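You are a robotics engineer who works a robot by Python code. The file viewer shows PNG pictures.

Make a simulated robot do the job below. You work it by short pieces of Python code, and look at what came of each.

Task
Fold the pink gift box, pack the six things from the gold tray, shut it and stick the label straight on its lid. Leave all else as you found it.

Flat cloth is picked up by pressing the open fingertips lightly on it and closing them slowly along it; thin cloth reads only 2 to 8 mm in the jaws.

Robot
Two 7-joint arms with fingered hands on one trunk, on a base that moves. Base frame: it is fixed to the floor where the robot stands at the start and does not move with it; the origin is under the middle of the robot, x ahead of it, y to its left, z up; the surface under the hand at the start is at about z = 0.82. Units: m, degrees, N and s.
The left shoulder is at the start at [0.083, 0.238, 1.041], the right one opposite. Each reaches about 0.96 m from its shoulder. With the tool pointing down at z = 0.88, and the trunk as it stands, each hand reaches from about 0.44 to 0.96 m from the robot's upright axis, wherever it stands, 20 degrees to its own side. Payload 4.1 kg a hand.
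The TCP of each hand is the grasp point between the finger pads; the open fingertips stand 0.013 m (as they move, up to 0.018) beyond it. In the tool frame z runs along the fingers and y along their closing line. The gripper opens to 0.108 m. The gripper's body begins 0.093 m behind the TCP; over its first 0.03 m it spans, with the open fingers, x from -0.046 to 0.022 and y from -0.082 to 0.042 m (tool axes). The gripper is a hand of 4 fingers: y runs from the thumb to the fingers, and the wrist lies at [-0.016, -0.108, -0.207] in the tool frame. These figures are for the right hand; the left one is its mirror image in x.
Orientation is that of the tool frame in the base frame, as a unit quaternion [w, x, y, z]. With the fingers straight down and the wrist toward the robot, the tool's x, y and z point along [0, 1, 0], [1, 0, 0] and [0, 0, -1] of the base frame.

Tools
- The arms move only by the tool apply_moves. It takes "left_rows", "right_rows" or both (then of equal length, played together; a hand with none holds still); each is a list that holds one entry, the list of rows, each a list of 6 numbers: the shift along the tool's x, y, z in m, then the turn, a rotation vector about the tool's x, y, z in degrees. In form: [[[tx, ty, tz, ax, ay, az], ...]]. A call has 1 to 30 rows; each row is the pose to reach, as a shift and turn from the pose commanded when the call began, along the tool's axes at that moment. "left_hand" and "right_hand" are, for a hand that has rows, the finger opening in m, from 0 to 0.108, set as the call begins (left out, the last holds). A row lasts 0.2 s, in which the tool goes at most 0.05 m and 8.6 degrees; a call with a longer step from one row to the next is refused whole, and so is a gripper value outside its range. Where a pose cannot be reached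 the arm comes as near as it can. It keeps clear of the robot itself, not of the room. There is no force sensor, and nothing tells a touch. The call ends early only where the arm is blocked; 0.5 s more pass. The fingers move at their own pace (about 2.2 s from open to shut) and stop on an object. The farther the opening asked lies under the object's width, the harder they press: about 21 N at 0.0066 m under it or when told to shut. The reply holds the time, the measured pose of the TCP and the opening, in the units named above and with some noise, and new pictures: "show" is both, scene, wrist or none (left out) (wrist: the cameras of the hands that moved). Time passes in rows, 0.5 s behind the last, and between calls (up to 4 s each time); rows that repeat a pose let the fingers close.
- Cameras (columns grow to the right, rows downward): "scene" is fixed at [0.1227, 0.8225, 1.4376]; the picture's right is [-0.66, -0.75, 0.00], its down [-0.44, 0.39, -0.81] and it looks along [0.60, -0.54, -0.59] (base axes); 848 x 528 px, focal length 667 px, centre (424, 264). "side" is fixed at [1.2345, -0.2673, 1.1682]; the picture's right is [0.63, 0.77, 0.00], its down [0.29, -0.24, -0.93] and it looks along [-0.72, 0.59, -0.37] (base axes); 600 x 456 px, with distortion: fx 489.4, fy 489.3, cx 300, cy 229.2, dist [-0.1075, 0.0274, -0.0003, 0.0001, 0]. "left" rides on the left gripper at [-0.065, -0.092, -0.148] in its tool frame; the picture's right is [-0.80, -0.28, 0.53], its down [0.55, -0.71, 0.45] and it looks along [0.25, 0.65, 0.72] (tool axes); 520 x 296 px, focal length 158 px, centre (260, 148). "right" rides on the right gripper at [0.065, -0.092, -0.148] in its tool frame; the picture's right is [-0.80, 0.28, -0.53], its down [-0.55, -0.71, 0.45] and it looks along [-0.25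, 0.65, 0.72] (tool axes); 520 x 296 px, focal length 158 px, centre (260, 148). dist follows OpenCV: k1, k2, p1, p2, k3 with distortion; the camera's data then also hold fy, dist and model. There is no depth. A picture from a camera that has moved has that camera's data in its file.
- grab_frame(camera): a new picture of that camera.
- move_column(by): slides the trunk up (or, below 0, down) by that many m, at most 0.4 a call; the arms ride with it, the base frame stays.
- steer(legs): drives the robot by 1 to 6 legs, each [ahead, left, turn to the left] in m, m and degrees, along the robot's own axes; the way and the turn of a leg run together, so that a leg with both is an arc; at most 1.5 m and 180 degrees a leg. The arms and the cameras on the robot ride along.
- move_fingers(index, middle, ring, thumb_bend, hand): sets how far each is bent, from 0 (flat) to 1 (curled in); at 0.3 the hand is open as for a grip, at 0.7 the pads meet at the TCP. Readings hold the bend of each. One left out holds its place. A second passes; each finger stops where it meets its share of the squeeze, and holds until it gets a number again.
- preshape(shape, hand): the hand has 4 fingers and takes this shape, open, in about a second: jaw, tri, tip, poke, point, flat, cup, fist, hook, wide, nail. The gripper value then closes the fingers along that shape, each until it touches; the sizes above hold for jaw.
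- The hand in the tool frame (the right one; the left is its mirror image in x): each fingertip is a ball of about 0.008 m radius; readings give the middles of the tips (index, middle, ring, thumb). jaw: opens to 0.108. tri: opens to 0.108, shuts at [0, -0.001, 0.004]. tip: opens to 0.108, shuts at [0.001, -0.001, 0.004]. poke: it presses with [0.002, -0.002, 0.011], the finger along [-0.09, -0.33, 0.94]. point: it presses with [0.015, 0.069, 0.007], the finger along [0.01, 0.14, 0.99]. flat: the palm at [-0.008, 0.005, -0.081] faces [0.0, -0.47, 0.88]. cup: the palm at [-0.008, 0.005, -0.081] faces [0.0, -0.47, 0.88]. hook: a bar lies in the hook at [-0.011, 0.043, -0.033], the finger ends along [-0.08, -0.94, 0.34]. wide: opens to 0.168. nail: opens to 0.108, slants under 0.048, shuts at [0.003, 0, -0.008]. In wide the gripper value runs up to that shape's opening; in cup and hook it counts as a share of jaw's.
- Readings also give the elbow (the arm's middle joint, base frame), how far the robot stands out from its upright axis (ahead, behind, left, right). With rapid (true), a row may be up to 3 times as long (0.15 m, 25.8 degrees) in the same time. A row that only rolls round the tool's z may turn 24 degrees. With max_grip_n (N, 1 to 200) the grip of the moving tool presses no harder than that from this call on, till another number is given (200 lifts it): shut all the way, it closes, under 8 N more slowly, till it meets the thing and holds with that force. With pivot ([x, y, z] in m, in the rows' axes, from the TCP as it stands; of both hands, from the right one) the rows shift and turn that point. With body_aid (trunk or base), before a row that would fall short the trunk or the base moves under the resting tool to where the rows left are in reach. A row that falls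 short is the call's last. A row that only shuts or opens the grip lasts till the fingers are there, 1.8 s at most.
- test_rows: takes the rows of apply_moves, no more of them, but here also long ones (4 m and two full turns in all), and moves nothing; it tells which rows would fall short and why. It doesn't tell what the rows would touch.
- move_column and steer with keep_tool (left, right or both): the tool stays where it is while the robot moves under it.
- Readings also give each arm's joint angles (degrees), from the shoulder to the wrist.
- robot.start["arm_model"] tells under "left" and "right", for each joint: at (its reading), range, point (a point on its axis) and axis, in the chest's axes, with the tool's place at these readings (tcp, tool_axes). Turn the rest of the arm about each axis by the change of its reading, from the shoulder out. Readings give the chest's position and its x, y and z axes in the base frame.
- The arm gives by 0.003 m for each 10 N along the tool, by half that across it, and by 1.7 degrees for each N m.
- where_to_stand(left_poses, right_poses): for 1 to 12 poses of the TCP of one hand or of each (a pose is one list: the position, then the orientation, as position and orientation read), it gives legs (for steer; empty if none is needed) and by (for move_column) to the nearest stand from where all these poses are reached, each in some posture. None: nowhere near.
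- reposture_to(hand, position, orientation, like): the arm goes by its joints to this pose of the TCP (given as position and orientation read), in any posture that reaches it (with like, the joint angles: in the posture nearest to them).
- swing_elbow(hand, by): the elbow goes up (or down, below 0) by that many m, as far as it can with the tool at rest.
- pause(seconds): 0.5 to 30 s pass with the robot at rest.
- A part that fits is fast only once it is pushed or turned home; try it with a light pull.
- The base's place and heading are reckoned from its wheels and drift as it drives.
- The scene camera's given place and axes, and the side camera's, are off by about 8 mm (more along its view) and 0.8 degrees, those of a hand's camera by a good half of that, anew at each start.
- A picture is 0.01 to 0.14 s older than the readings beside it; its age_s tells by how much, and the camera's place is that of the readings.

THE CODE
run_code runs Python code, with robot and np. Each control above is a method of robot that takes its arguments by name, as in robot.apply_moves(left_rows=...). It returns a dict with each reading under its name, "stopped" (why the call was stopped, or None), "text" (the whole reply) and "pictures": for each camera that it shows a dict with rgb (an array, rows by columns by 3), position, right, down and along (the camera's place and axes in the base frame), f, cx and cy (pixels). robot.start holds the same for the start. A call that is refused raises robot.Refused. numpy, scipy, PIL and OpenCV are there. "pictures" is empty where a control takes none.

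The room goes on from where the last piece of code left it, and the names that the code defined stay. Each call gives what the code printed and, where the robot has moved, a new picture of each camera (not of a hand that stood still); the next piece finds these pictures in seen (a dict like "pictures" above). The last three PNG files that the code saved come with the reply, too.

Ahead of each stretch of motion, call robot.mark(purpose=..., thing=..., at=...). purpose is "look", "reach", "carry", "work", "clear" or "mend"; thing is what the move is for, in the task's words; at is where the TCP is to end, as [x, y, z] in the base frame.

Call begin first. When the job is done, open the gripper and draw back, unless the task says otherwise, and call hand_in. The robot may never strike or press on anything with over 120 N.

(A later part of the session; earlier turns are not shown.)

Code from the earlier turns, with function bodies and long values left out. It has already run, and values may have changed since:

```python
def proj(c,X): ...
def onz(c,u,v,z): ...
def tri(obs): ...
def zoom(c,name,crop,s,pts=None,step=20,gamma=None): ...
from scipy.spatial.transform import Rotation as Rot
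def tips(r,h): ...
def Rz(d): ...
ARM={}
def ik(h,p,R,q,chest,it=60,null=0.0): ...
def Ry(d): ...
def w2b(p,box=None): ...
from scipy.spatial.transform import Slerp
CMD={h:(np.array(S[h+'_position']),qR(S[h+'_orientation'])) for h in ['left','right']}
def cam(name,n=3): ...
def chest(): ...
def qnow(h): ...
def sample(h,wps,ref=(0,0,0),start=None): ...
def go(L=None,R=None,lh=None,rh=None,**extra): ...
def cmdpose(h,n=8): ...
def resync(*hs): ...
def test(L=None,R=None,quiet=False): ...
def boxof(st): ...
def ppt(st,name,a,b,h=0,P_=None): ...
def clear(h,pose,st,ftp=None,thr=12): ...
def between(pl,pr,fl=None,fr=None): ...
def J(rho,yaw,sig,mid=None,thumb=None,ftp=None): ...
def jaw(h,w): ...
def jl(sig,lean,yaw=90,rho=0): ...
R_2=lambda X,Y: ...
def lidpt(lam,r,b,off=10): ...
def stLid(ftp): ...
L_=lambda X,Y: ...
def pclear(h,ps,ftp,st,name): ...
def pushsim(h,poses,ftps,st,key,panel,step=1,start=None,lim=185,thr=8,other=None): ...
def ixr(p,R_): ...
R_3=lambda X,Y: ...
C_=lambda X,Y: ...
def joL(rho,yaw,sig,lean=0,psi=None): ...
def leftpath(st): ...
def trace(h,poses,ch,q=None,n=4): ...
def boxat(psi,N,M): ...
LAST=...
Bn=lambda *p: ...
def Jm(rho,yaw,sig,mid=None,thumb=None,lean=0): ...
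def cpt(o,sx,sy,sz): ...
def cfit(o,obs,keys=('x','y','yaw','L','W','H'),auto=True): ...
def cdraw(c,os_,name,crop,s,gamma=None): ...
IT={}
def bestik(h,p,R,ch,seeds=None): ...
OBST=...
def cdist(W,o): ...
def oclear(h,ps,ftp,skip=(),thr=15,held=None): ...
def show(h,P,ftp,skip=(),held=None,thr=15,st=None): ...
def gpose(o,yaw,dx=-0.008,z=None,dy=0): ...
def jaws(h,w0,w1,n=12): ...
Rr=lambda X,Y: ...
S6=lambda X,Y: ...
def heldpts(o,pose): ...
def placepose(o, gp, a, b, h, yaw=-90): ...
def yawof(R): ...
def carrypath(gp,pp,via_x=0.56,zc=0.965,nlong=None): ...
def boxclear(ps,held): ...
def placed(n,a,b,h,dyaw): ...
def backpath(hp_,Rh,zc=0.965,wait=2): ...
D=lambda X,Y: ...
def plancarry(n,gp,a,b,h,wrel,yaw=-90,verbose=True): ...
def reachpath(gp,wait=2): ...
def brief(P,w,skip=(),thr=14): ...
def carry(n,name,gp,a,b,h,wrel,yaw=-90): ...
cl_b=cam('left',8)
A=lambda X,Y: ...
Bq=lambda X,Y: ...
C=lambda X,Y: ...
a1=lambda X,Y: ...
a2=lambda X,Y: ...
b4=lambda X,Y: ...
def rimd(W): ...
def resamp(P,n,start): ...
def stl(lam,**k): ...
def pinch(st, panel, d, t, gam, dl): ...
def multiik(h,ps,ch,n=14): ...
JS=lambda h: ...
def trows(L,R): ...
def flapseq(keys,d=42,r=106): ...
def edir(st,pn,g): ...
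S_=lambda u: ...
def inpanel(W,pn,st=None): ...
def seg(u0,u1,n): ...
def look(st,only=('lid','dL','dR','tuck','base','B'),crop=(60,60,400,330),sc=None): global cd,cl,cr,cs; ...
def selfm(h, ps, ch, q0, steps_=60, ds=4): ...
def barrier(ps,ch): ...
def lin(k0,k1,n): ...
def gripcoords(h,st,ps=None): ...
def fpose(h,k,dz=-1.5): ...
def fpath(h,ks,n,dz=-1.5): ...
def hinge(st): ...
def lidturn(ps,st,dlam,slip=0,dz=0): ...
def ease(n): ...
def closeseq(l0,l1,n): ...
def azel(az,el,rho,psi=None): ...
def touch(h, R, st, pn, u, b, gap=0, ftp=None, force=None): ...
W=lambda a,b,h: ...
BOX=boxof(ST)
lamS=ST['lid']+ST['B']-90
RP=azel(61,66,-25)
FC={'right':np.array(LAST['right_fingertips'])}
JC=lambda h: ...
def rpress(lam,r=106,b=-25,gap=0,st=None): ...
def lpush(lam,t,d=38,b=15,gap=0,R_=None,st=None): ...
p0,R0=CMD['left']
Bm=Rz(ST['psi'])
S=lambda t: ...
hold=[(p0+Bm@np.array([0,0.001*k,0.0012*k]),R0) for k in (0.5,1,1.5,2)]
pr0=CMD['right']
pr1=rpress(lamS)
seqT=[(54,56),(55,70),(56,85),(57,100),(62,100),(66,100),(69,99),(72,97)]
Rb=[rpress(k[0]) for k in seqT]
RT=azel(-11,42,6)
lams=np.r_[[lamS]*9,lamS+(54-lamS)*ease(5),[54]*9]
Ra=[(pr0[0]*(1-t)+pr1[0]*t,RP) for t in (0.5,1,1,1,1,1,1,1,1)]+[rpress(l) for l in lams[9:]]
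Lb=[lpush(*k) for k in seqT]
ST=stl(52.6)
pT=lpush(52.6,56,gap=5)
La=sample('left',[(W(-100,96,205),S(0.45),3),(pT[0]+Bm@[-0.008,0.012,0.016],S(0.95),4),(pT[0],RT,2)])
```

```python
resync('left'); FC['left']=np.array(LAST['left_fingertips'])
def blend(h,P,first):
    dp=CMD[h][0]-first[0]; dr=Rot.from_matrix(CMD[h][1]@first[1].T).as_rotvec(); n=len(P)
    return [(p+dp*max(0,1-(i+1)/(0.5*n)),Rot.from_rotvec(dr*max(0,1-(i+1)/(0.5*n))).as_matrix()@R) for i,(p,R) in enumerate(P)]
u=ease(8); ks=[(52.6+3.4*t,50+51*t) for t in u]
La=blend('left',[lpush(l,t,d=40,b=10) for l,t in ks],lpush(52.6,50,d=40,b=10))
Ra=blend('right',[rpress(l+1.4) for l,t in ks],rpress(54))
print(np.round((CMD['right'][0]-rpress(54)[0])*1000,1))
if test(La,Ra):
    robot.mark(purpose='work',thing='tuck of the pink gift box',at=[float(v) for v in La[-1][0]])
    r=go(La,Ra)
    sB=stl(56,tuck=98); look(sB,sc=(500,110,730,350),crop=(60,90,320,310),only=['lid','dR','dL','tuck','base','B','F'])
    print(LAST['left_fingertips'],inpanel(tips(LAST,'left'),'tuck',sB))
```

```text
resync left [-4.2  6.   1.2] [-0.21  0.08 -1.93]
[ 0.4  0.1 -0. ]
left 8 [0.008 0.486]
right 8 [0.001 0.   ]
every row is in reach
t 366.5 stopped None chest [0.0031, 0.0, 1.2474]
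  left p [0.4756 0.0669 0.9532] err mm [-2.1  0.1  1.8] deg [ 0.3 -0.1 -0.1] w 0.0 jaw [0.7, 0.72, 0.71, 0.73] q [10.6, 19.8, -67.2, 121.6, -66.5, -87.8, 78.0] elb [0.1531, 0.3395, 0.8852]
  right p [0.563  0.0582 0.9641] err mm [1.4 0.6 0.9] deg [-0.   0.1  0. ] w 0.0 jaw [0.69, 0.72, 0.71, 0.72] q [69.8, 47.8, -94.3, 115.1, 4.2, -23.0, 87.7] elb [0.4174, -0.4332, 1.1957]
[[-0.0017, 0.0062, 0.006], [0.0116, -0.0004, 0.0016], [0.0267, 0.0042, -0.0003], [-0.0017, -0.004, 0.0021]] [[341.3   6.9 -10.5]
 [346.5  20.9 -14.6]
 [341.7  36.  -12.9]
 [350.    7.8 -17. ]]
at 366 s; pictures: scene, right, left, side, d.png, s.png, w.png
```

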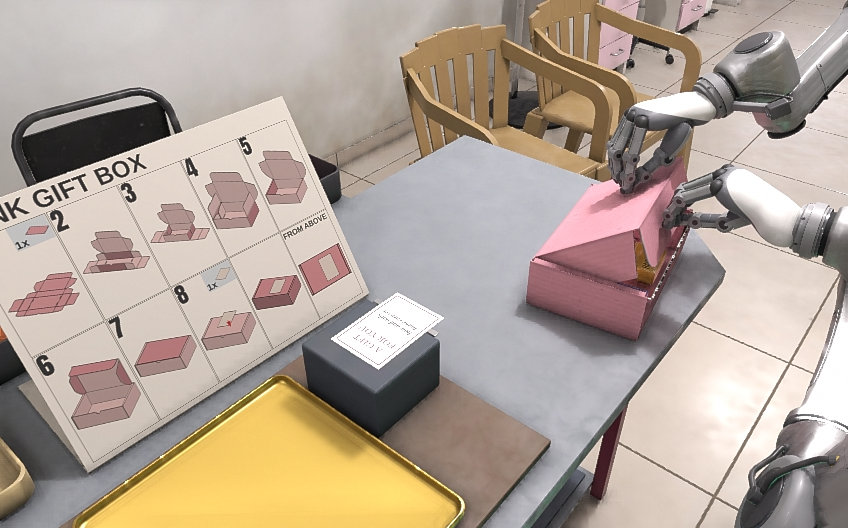

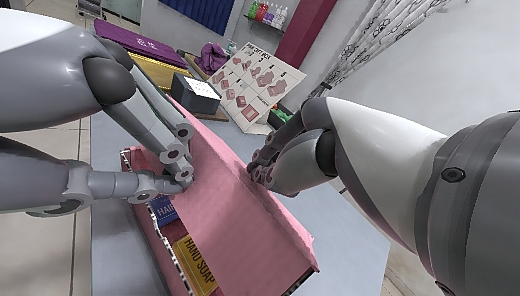

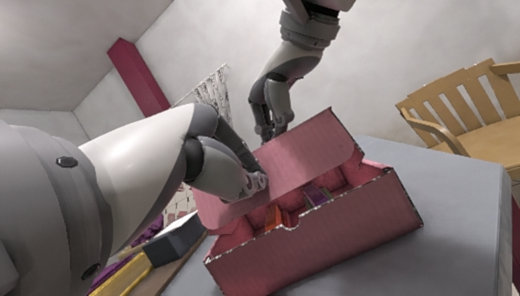

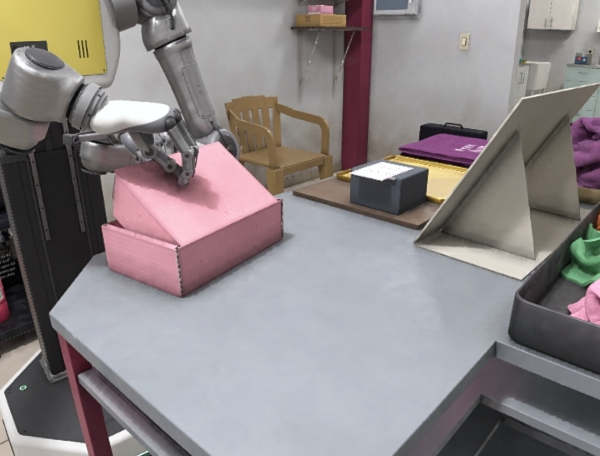

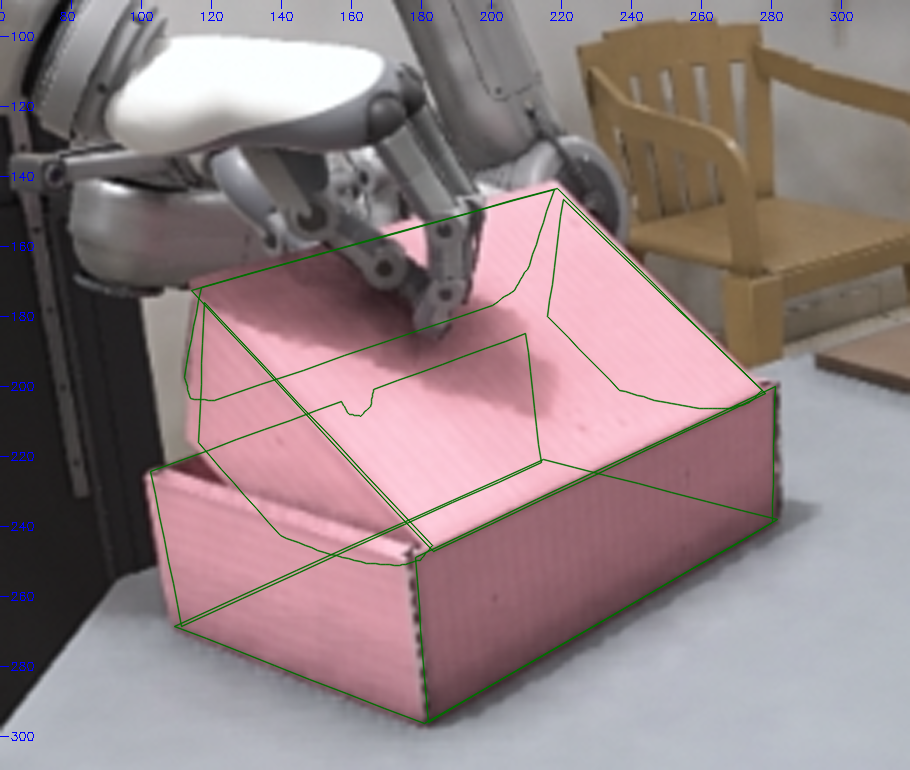

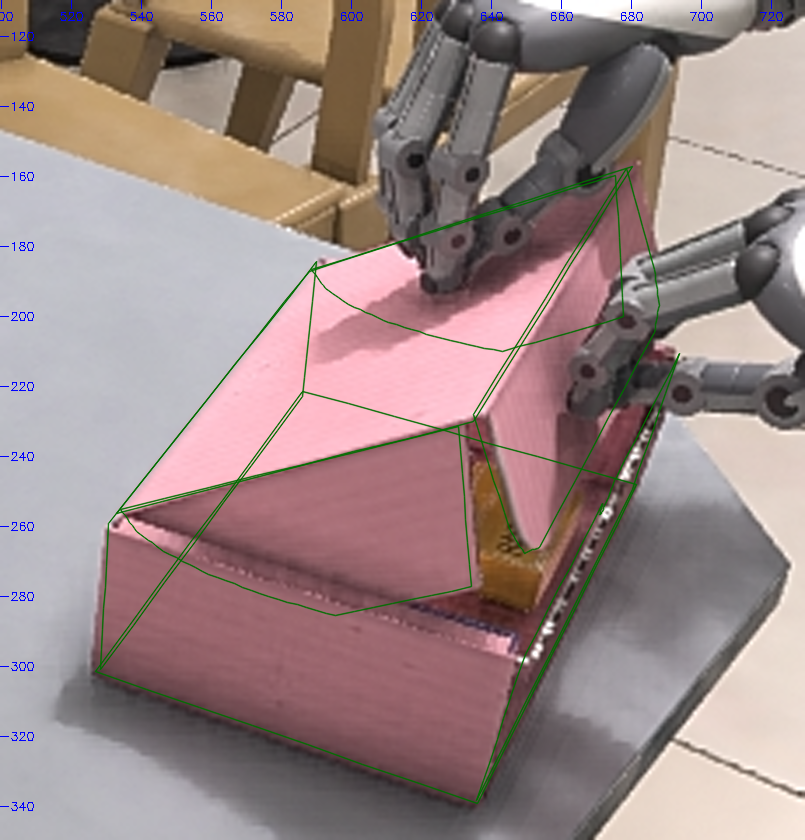

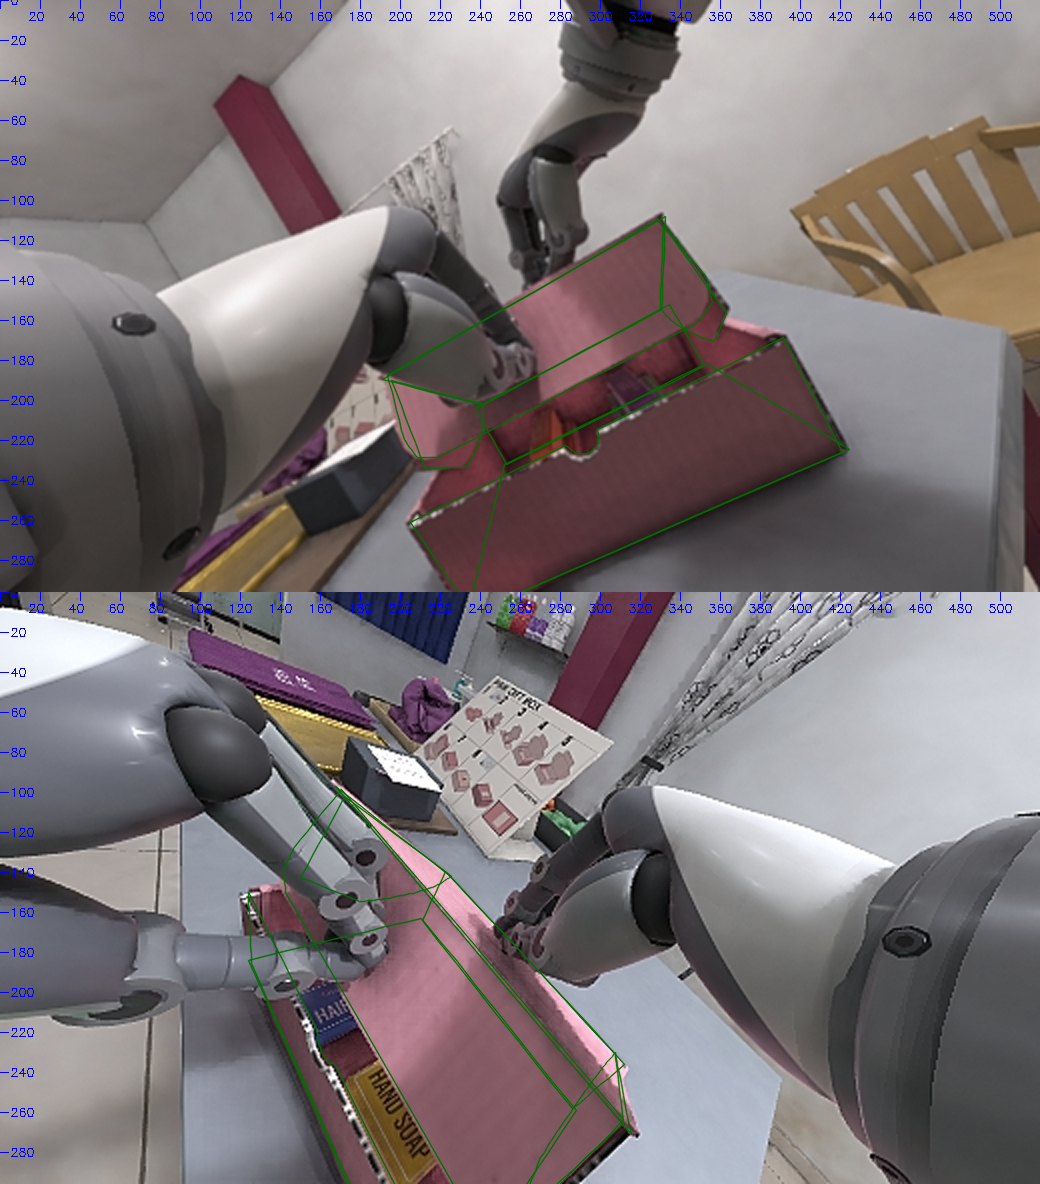

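```python
u=ease(7); ks=[(56+14*t,101+4*min(1,3*t)) for t in u]
La=[lpush(l,t,d=40-2*tt,b=10) for (l,t),tt in zip(ks,u)]; Ra=[rpress(l+1.4) for l,t in ks]
for k,a in zip(ks,La):
    s_=stl(k[0],tuck=k[1]-3); print(np.round(k),'tip',np.round(w2b(ppt(s_,'tuck',373,0,-2.5)[None],BOX)[0]),clear('left',a,s_,FC['left'],10))
if test(La,Ra):
    robot.mark(purpose='work',thing='lid of the pink gift box',at=[float(v) for v in La[-1][0]])
    r=go(La,Ra)
    sB=stl(70,tuck=101); look(sB,sc=(500,130,730,350),crop=(60,100,320,310),only=['lid','dR','dL','tuck','base','B','F'])
    print(LAST['left_fingertips'],inpanel(tips(LAST,'left'),'tuck',sB))
```

```text
[ 58. 102.] tip [-75.  -0.  94.] index/tuck -2, middle/tuck 0, ring/tuck 0, thumb/tuck 4
[ 60. 104.] tip [-74.  -0.  87.] index/tuck -2, middle/tuck 0, ring/tuck 0, thumb/tuck 5
[ 62. 105.] tip [-74.  -0.  81.] index/tuck -2, middle/tuck 1, ring/tuck 0, thumb/tuck 5
[ 64. 105.] tip [-74.   0.  74.] index/tuck -2, middle/tuck 1, ring/tuck 0, thumb/tuck 6
[ 66. 105.] tip [-74.   0.  68.] index/tuck -2, middle/tuck 1, ring/tuck 0, thumb/tuck 6
[ 68. 105.] tip [-74.  -0.  63.] thumb/F 8, index/tuck -2, middle/tuck 1, ring/tuck 0, thumb/tuck 6
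[ 70. 105.] tip [-73.  -0.  58.] middle/F 6, thumb/F 4, index/tuck -2, middle/tuck 1, ring/tuck 0, thumb/tuck 6
left 7 [0.006 0.   ]
right 7 [0.004 0.   ]
every row is in reach
t 368.4 stopped None chest [0.003, -0.0014, 1.2447]
  left p [0.4702 0.0636 0.9141] err mm [-1.1 -1.2  0.8] deg [ 0.1  0.  -0.1] w 0.0 jaw [0.7, 0.72, 0.71, 0.72] q [8.8, 21.0, -68.7, 116.8, -68.7, -86.0, 84.4] elb [0.145, 0.3473, 0.8832]
  right p [0.5504 0.0548 0.9424] err mm [1.4 1.2 1.5] deg [-0.   0.1  0. ] w 0.0 jaw [0.69, 0.72, 0.71, 0.71] q [66.9, 47.6, -94.4, 115.3, 0.0, -23.6, 88.9] elb [0.4071, -0.4358, 1.1788]
[[-0.0022, 0.0061, 0.0041], [0.0116, -0.0004, 0.0016], [0.0267, 0.0042, -0.0003], [-0.0017, -0.004, 0.0021]] [[339.9   5.2 -10.4]
 [344.7  19.4 -14.2]
 [340.6  34.5 -11.2]
 [347.2   6.3 -17.5]]
at 368 s; pictures: scene, right, left, side, d.png, s.png, w.png
```

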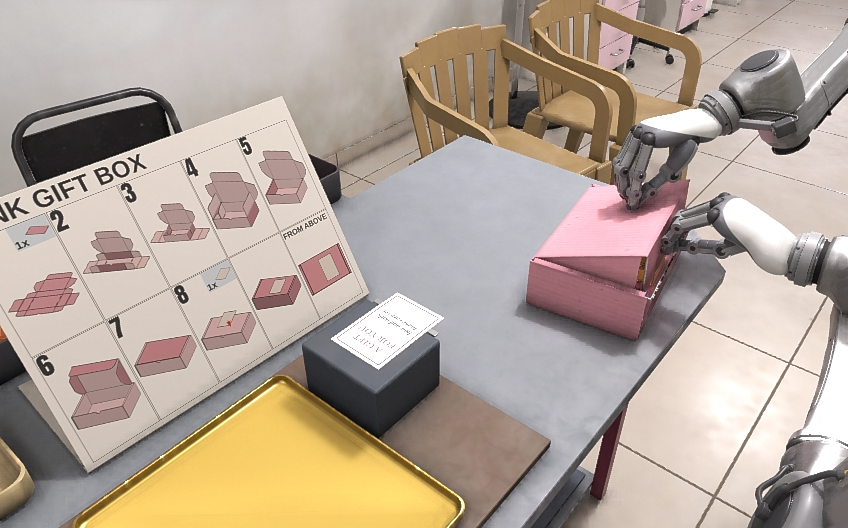

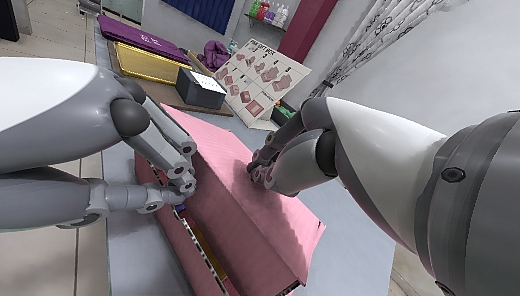

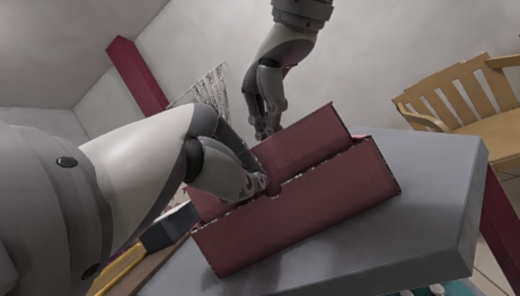

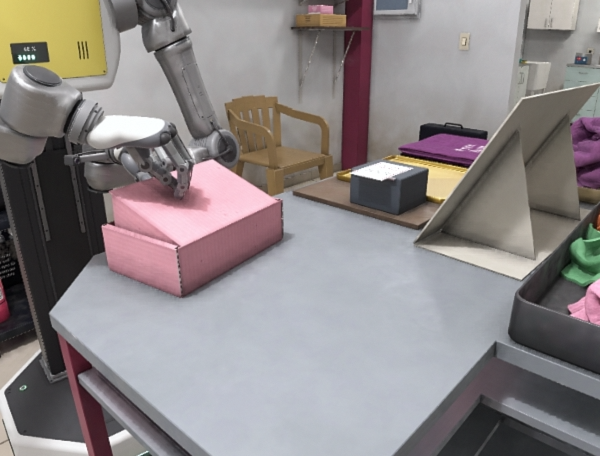

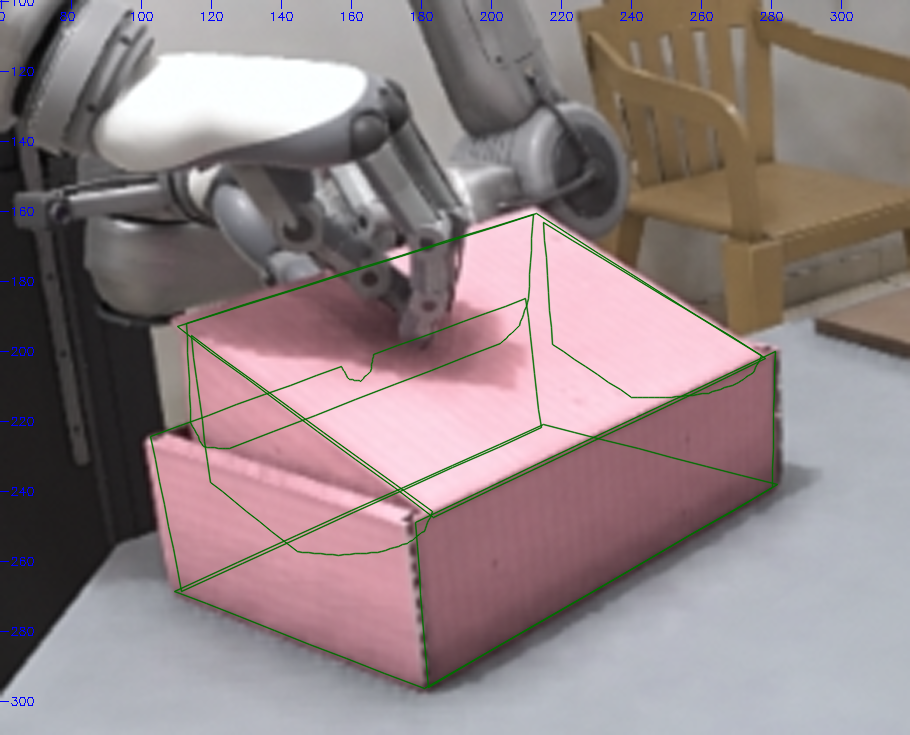

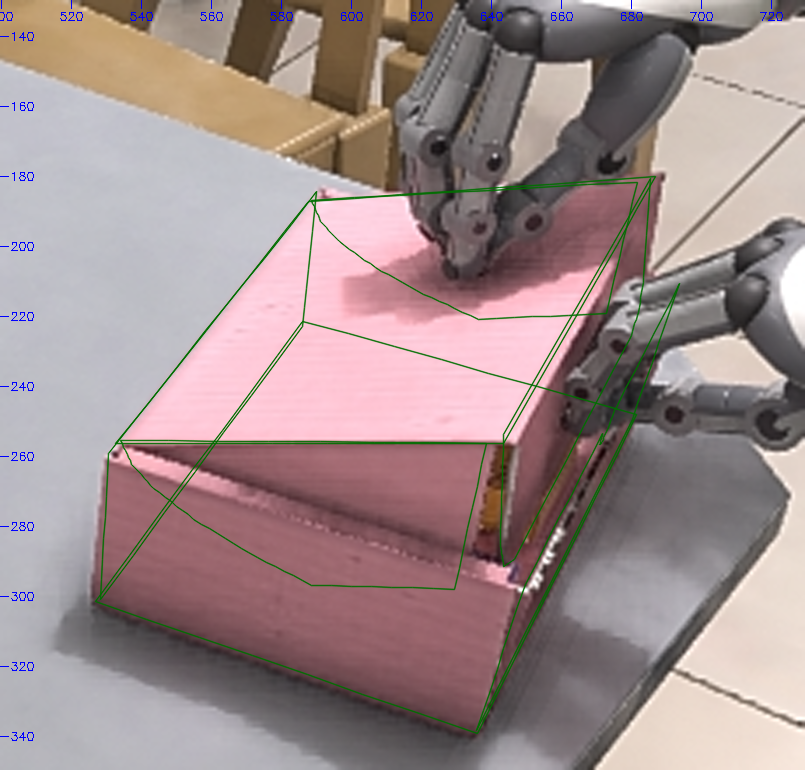

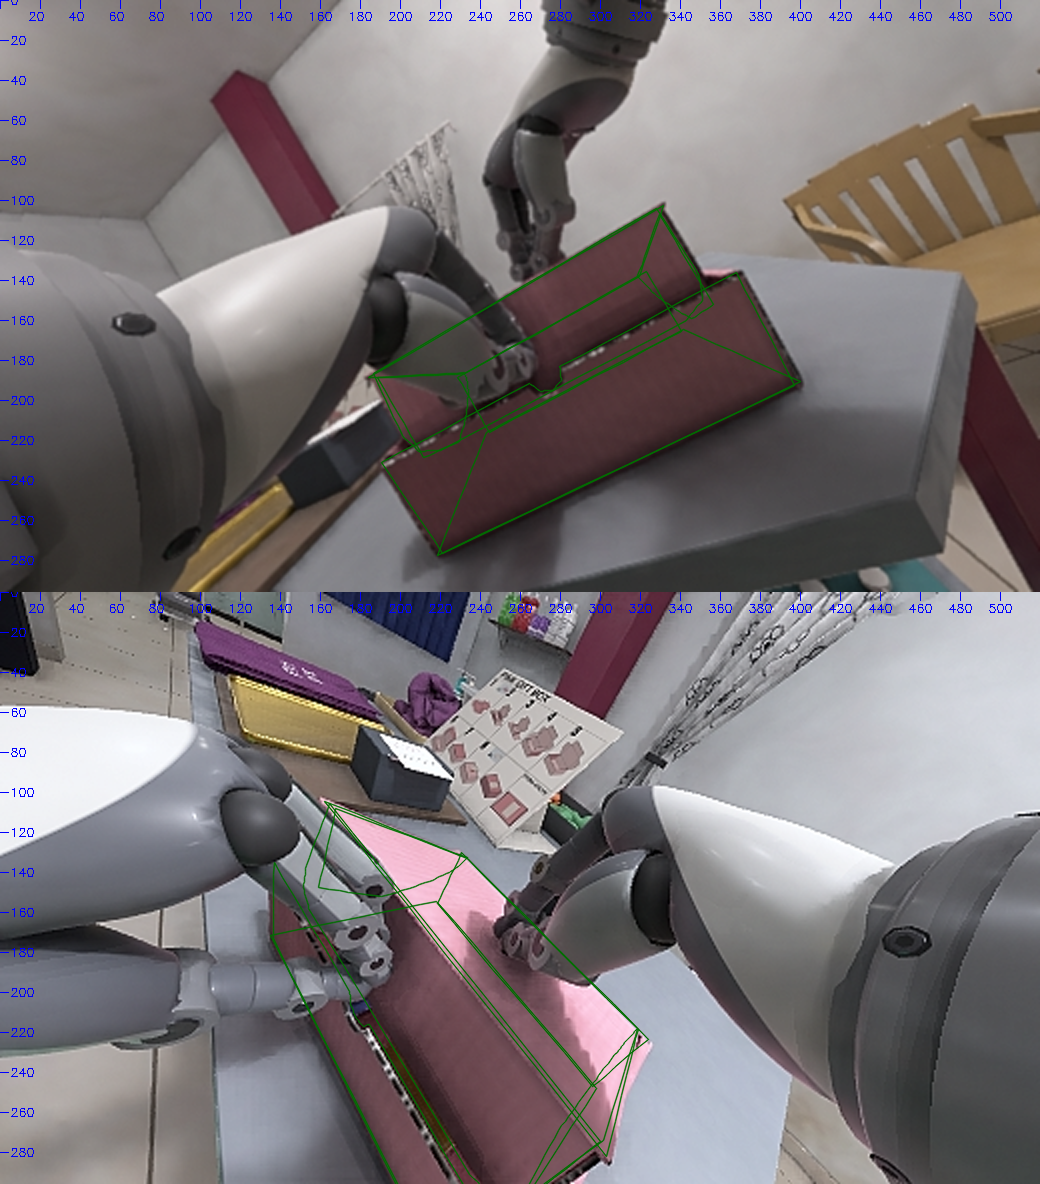

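```python
p0,R0=CMD['left']; Bm=Rz(ST['psi'])
La=sample('left',[(p0+Bm@[-0.016,0.002,0.008],R0,3),(p0+Bm@[-0.028,0.020,0.034],R0,3),(p0+Bm@[-0.026,0.055,0.055],Rz(5)@R0,3)])
u=ease(9); ls=71.4+(93-71.4)*u
Ra=[rpress(l,r=106+8*t) for l,t in zip(ls,u)]
for l,a,b in zip(ls,La,Ra):
    s_=stl(min(l-1.4,90),tuck=92); print(round(l),clear('left',a,s_,FC['left'],10),'|',clear('right',b,s_,FC['right'],3),between(a,b))
if test(La,Ra):
    robot.mark(purpose='work',thing='lid of the pink gift box',at=[float(v) for v in Ra[-1][0]])
    r=go(La,Ra)
    sB=stl(90,tuck=88); look(sB,sc=(500,150,730,350),crop=(80,130,320,310),only=['lid','base','B','F'])
    print(LAST['right_fingertips'],inpanel(tips(LAST,'right'),'lid',sB))
```

```text
73 middle/F 7, thumb/F 7, index/tuck -2, middle/tuck 1, ring/tuck 0, thumb/tuck 6 | index/lid -1, middle/lid 0, thumb/lid -3 57
75 index/tuck 5, middle/tuck 8, ring/tuck 7 | index/lid -1, middle/lid 0, ring/lid 2, thumb/lid -3 59
78  | index/lid -1, middle/lid -1, ring/lid 1, thumb/lid -3 60
81  | index/lid -1, middle/lid -1, ring/lid 0, thumb/lid -3 59
84  | index/lid -1, middle/lid -2, ring/lid -1, thumb/lid -3 61
86  | index/lid -2, middle/lid -3, ring/lid -3, thumb/lid -3 44
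89  | index/lid -1, middle/lid -2, ring/lid -3, thumb/lid -2 48
91  | index/lid 0, middle/lid -2, ring/lid -3, thumb/lid -1 55
93  | index/lid -3, middle/lid -5, ring/lid -6, thumb/lid -5 64
left 9 [0.015 1.667]
right 9 [0.032 0.   ]
every row is in reach
t 371.4 stopped None chest [0.0043, -0.0009, 1.2475]
  left p [0.4301 0.1093 0.9666] err mm [ 0.4  0.1 -1.7] deg [-0.3  0.2 -0.1] w 0.0 jaw [0.7, 0.72, 0.71, 0.73] q [5.0, 22.1, -68.3, 129.0, -72.1, -92.5, 75.3] elb [0.1168, 0.3523, 0.8863]
  right p [0.504  0.0605 0.906 ] err mm [-0.9  1.2  3. ] deg [0.  0.2 0.1] w 0.0 jaw [0.68, 0.72, 0.71, 0.7] q [59.1, 45.3, -93.6, 118.0, -6.0, -28.9, 87.5] elb [0.3891, -0.4323, 1.1313]
[[0.0092, 0.0039, 0.005], [-0.01, 0.0014, 0.0021], [-0.0268, 0.0042, 0.0001], [0.0012, -0.0047, 0.0027]] [[288.5   5.8 -10.1]
 [279.3 -11.4  -8.5]
 [267.4 -23.7  -8.4]
 [290.7  -5.7  -7.7]]
at 371 s; pictures: scene, right, left, side, d.png, s.png, w.png
```

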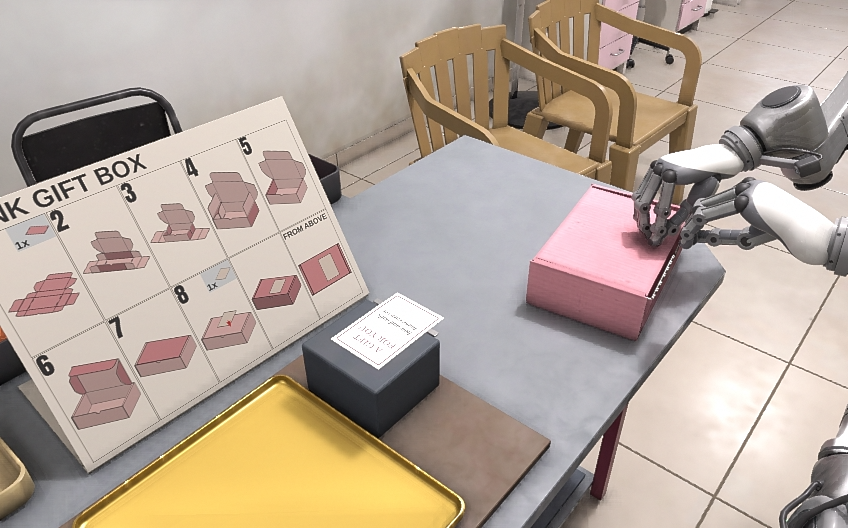

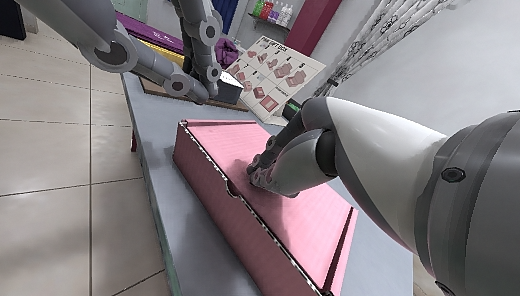

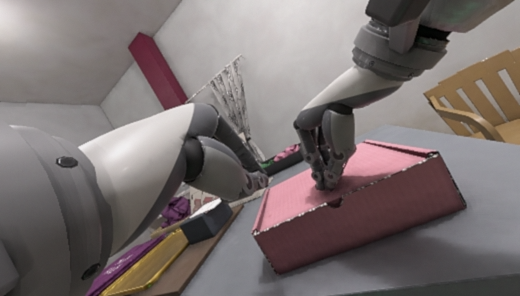

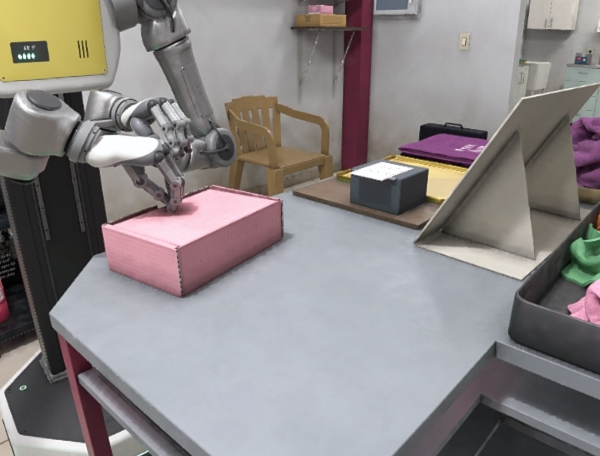

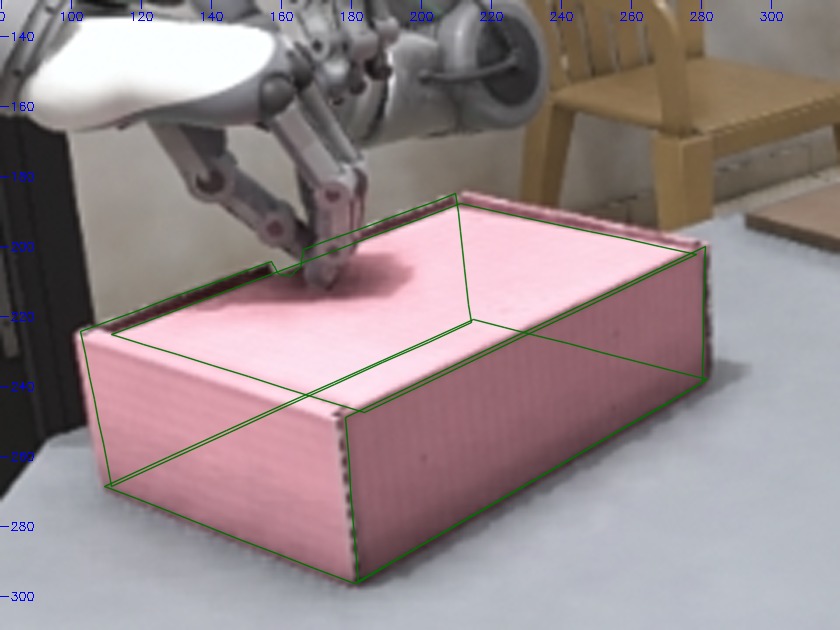

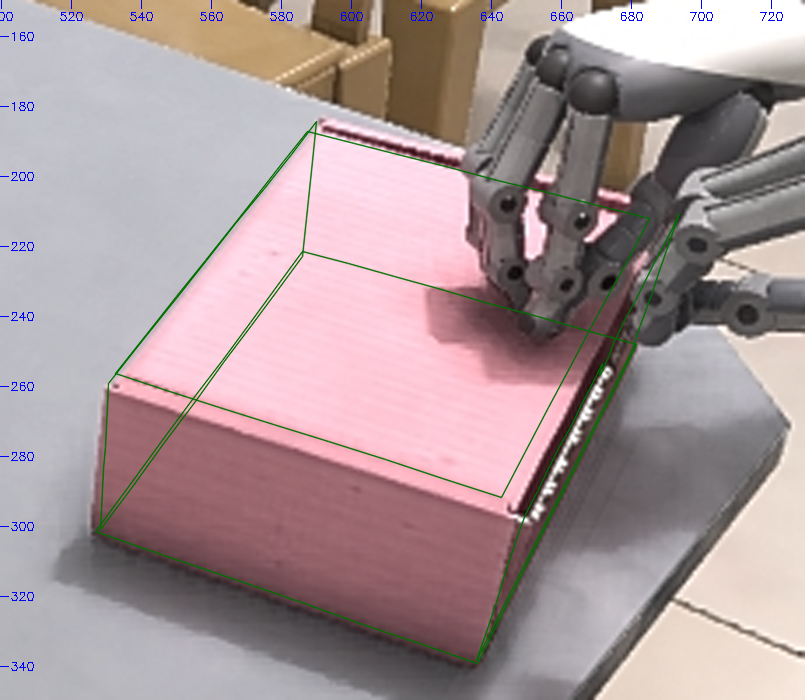

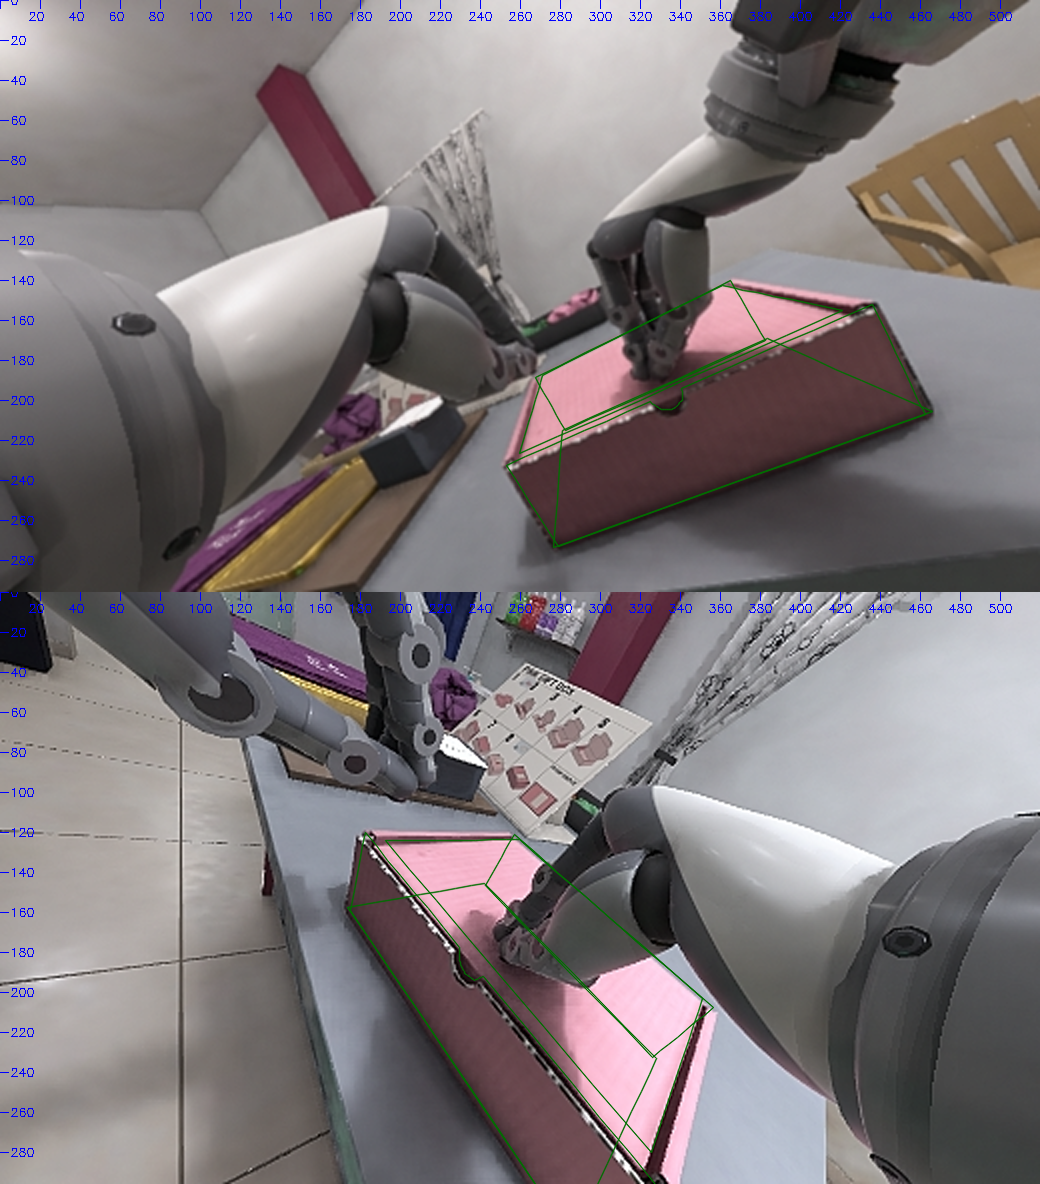

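```python
print(OBST)
cs=cam('scene',6); cd=cam('side',6)
LB=np.array([(0.650,0.4106,0.9075),(0.574,0.4016,0.9075),(0.5566,0.5164,0.9075),(0.6335,0.5255,0.9075)])
zoom(cs,'s.png',(290,275,460,440),6.5,pts=proj(cs,LB),step=10)
zoom(cd,'d.png',(335,145,445,225),10,pts=proj(cd,LB),step=10)
zoom(cl_b,'w.png',(0,0,520,296),2.3)
```

```text
{'disp': {'x': 0.598, 'y': 0.494, 'z0': 0.833, 'yaw': 8.2, 'L': 119, 'W': 108, 'H': 75}, 'label': {'x': 0.6036, 'y': 0.4635, 'z0': 0.905, 'yaw': 8, 'L': 77, 'W': 116, 'H': 4}}
at 371 s; pictures: s.png, d.png, w.png
```

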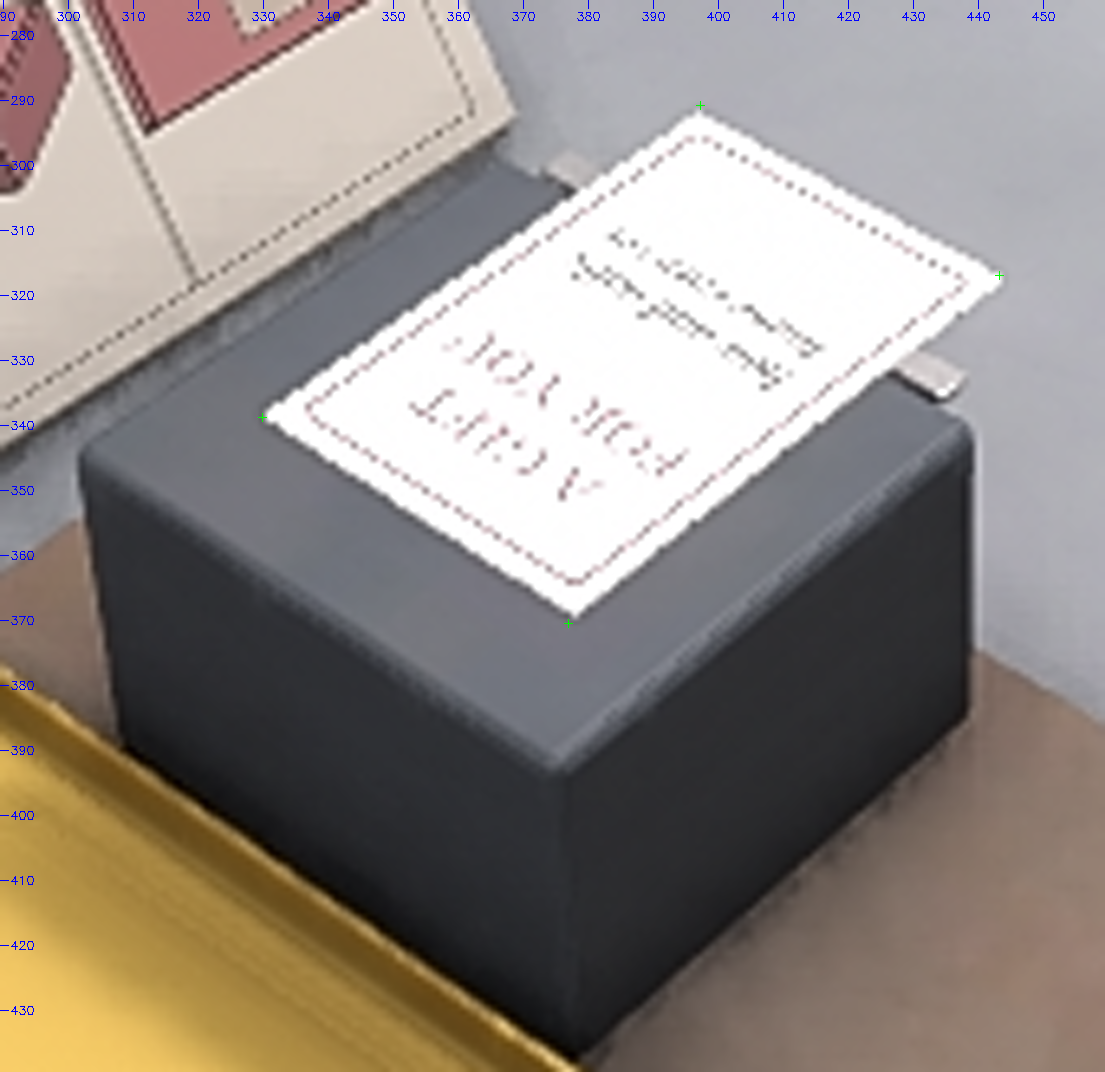

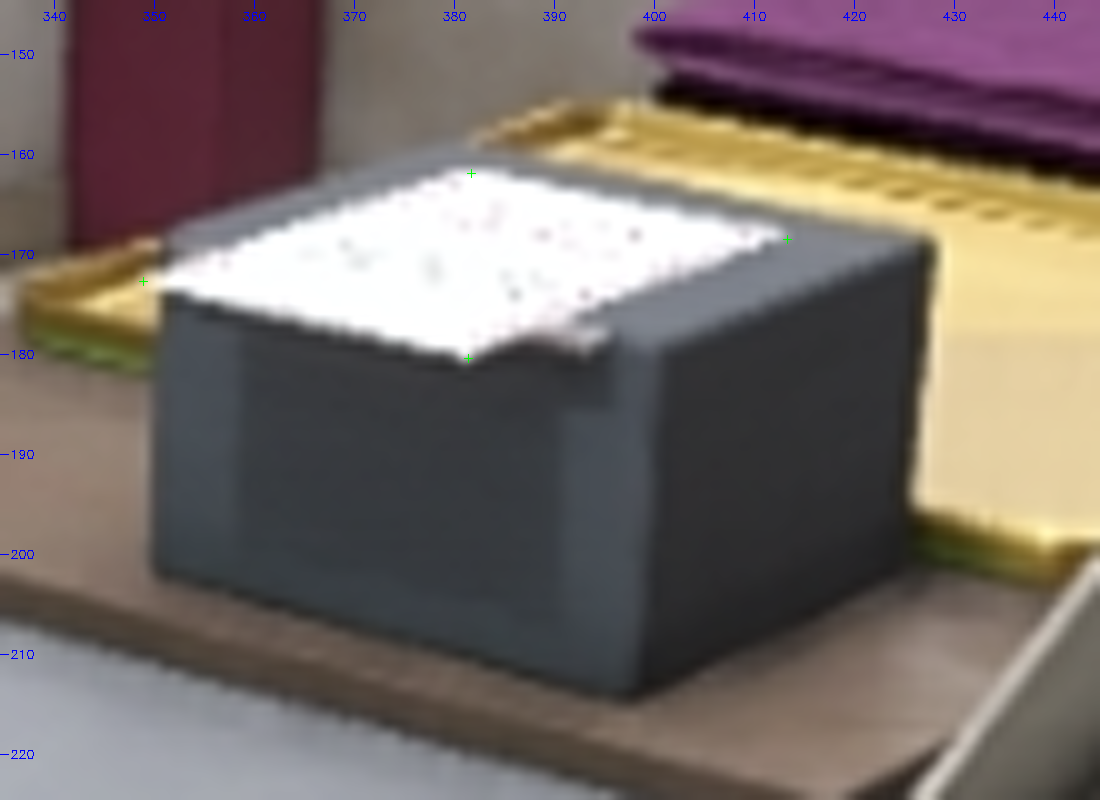

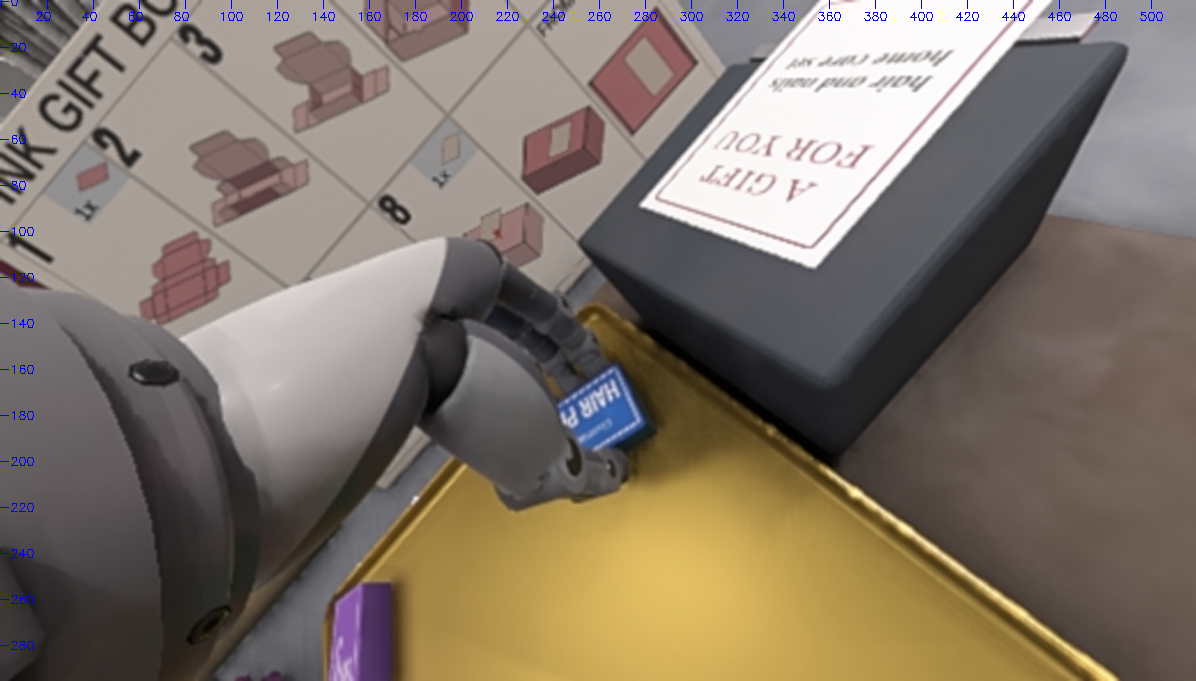

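```python
zl=0.9075
C=np.array([onz(cs,*p,zl) for p in [(397.2,291.6),(444.3,317.6),(378,369.7),(329.7,338.4)]]); print(np.round(C,4))
print([tri([(cs,*a),(cd,*b)]) for a,b in [((397.2,291.6),(381.5,180.6)),((444.3,317.6),(349.3,173.3)),((378,369.7),(382,161.3)),((329.7,338.4),(414,168))]])
up=(C[2]+C[3]-C[0]-C[1]); up/=np.linalg.norm(up); rt=np.array([up[1],-up[0],0]); print('yaw up',np.degrees(np.arctan2(up[1],up[0])))
lab=lambda P:np.round([(P-C[1])@rt*1000,(P-C[1])@up*1000],1)
print('plate',lab(onz(cs,437.7,333.3,zl-0.0005)),lab(onz(cs,434.7,335.8,zl-0.0005)),'disp',lab(onz(cs,439,340,zl-0.002)),[lab(c) for c in C])
ST=stl(90.5,tuck=88,dL=90,dR=90); BOX=boxof(ST)
def rob(h,ps,n=8):
    best=None; rg=np.random.default_rng(1); lim=ARM[h]['lim']
    for k in range(n):
        q0=qnow(h)+(rg.normal(size=7)*[25,25,25,20,35,35,80] if k else 0); q,e,mg=ik(h,*ps,np.clip(q0,lim[:,0]+2,lim[:,1]-2),chest(),it=70,null=0.05)
        sc=(e>0.001,e if e>0.001 else -min(mg,25)+np.abs(q-qnow(h)).mean()*0.1)
        if best is None or sc<best[0]: best=(sc,q,e,mg)
    return '%s e%d m%d'%(np.round(best[1]).astype(int),best[2]*1000,best[3])
for h,al,el,rho in [('left',-90,20,0),('left',-70,20,0),('left',-55,20,0),('left',-40,22,0),('left',-60,5,180),('left',-30,5,180),('left',0,5,180),('right',0,5,180),('right',-20,5,180),('right',0,15,180)]:
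    Rr=azel(al,0,rho,psi=0); Rk=azel(al,el,rho,psi=98.3); P=C[1]+rt*(0.018 if al<-35 else 0.038)+up*0.015; pk=(P-Rk@[0,0,0.0035],Rk)
    inc=20; Rl_=Rz(ST['psi'])@Ry(inc); far=W(58,-20,75.5); Pp=far-Rl_@[0.101,-(0.020 if al<-35 else 0),0]; Rp=Rl_@Rr; pl=(Pp-Rp@[0,0,0.0035],Rp)
    print(h,al,el,rho,'PICK',rob(h,pk),clear(h,pk,ST,jaw(h,0.025),15),oclear(h,pk,jaw(h,0.025),skip=tuple(IT)+('label',),thr=8),'\n      PLACE',rob(h,pl),clear(h,pl,ST,JS(h),10))
```

```text
[[0.6487 0.4118 0.9075]
 [0.5722 0.4016 0.9075]
 [0.5568 0.5149 0.9075]
 [0.634  0.5254 0.9075]]
[(array([0.6496, 0.4114, 0.9068]), [array([-0.2, -0. ]), array([-0.1,  0. ])]), (array([0.574 , 0.4013, 0.9063]), [array([-0.9, -0. ]), array([-0.5,  0. ])]), (array([0.5566, 0.516 , 0.9085]), [array([-0.8, -0.1]), array([-0.4,  0.1])]), (array([0.6339, 0.5262, 0.9083]), [array([-0.6, -0.2]), array([-0.3,  0.1])])]
yaw up 97.56263742137185
plate [-11.6  26.1] [-11.8  31.7] disp [-19.1  32.7] [array([77.3,  0.1]), array([0., 0.]), array([ -0.4, 114.4]), array([ 77.6, 114.6])]
left -90 20 0 PICK [  7  63 -52  92 -84 -66 146] e0 m25 wrist/table 10  
      PLACE [  1  18 -26  86 -17  55  66] e0 m40 wrist/table -48, palm/lid -6, thumb/lid -6, thumb/tuck 10, palm/dL -5, thumb/dL -4, palm/eFL -8, thumb/eFL -1, wrist/eFL 10, palm/oL -16, thumb/oL 0, wrist/oL 7, palm/sL -16, thumb/sL -5, palm/iL -10, thumb/iL -5
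left -70 20 0 PICK [ 14  56 -61  95 -67 -86 126] e0 m28 wrist/table 8  
      PLACE [-10   4 -15  96 -37  42  66] e0 m26 wrist/table -10, palm/F -5, thumb/F 5, palm/lid 4, thumb/lid 5, palm/tuck 7, thumb/tuck 5, palm/dL 5, palm/eFL -3, palm/oL -7, wrist/oL 9, palm/sL -7, thumb/sL 10, palm/iL -1, thumb/iL 10
left -55 20 0 PICK [  6  37 -38  91 -76 -82 110] e0 m32 wrist/table 6  
      PLACE [ 33  48 -87 100 -95 -71 159] e0 m13 palm/F 4, thumb/F 8, thumb/lid 10, thumb/tuck 10, palm/eFL 6, palm/oL 7, palm/sL 10
left -40 22 0 PICK [  8  25 -30  85 -79 -88 100] e0 m26 wrist/table 15, wrist/F -2, cam/lid 12, wrist/lid 2, wrist/tuck 6, cam/dL 8, wrist/dL 2, wrist/eFL -7, cam/eBL -1, cam/oL -4, wrist/oL -10, cam/sL 3, wrist/sL -8, cam/iL 3, wrist/iL -3  
      PLACE [ 17  41 -69 104 -94 -64 138] e0 m34 
left -60 5 180 PICK [ 23  57 -54 119   3 -91 -79] e0 m23  index/disp 4 
      PLACE [  32   55  -48  121 -122   48   28] e0 m22 index/F 6, middle/F 0, palm/F 2, index/lid 7, middle/lid 2, palm/lid 4, index/tuck 7, middle/tuck 2, palm/tuck 4
left -30 5 180 PICK [  59   55  -90  107   37 -101  -37] e0 m13   
      PLACE [  29   30  -38  128 -154   94   55] e0 m9 middle/F 4, middle/lid 10, middle/tuck 10
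left 0 5 180 PICK [  79   45 -110   88   73  -95  -17] e0 m20   
      PLACE [  77   29 -101  130   42  -98  -40] e0 m14 middle/F 4, middle/lid 10, middle/tuck 10
right 0 5 180 PICK [ 80 -22 -46  13  94 -52 113] e7 m1   
      PLACE [  86   25  -92  114 -134   75   99] e0 m29 middle/F 4, middle/lid 10, middle/tuck 10
right -20 5 180 PICK [ 78 -12 -99  31 -45  23 -50] e0 m11  ring/disp 7 
      PLACE [  97   12 -101  102 -121   80  118] e0 m34 middle/F 3, ring/F 6, middle/lid 6, ring/lid 7, middle/tuck 6, ring/tuck 7
right 0 15 180 PICK [ 82 -22 -58  18  92 -54 126] e14 m1   
      PLACE [  86   25  -92  114 -134   75   99] e0 m29 middle/F 4, middle/lid 10, middle/tuck 10
at 371 s; pictures: none, as the robot has not moved
```

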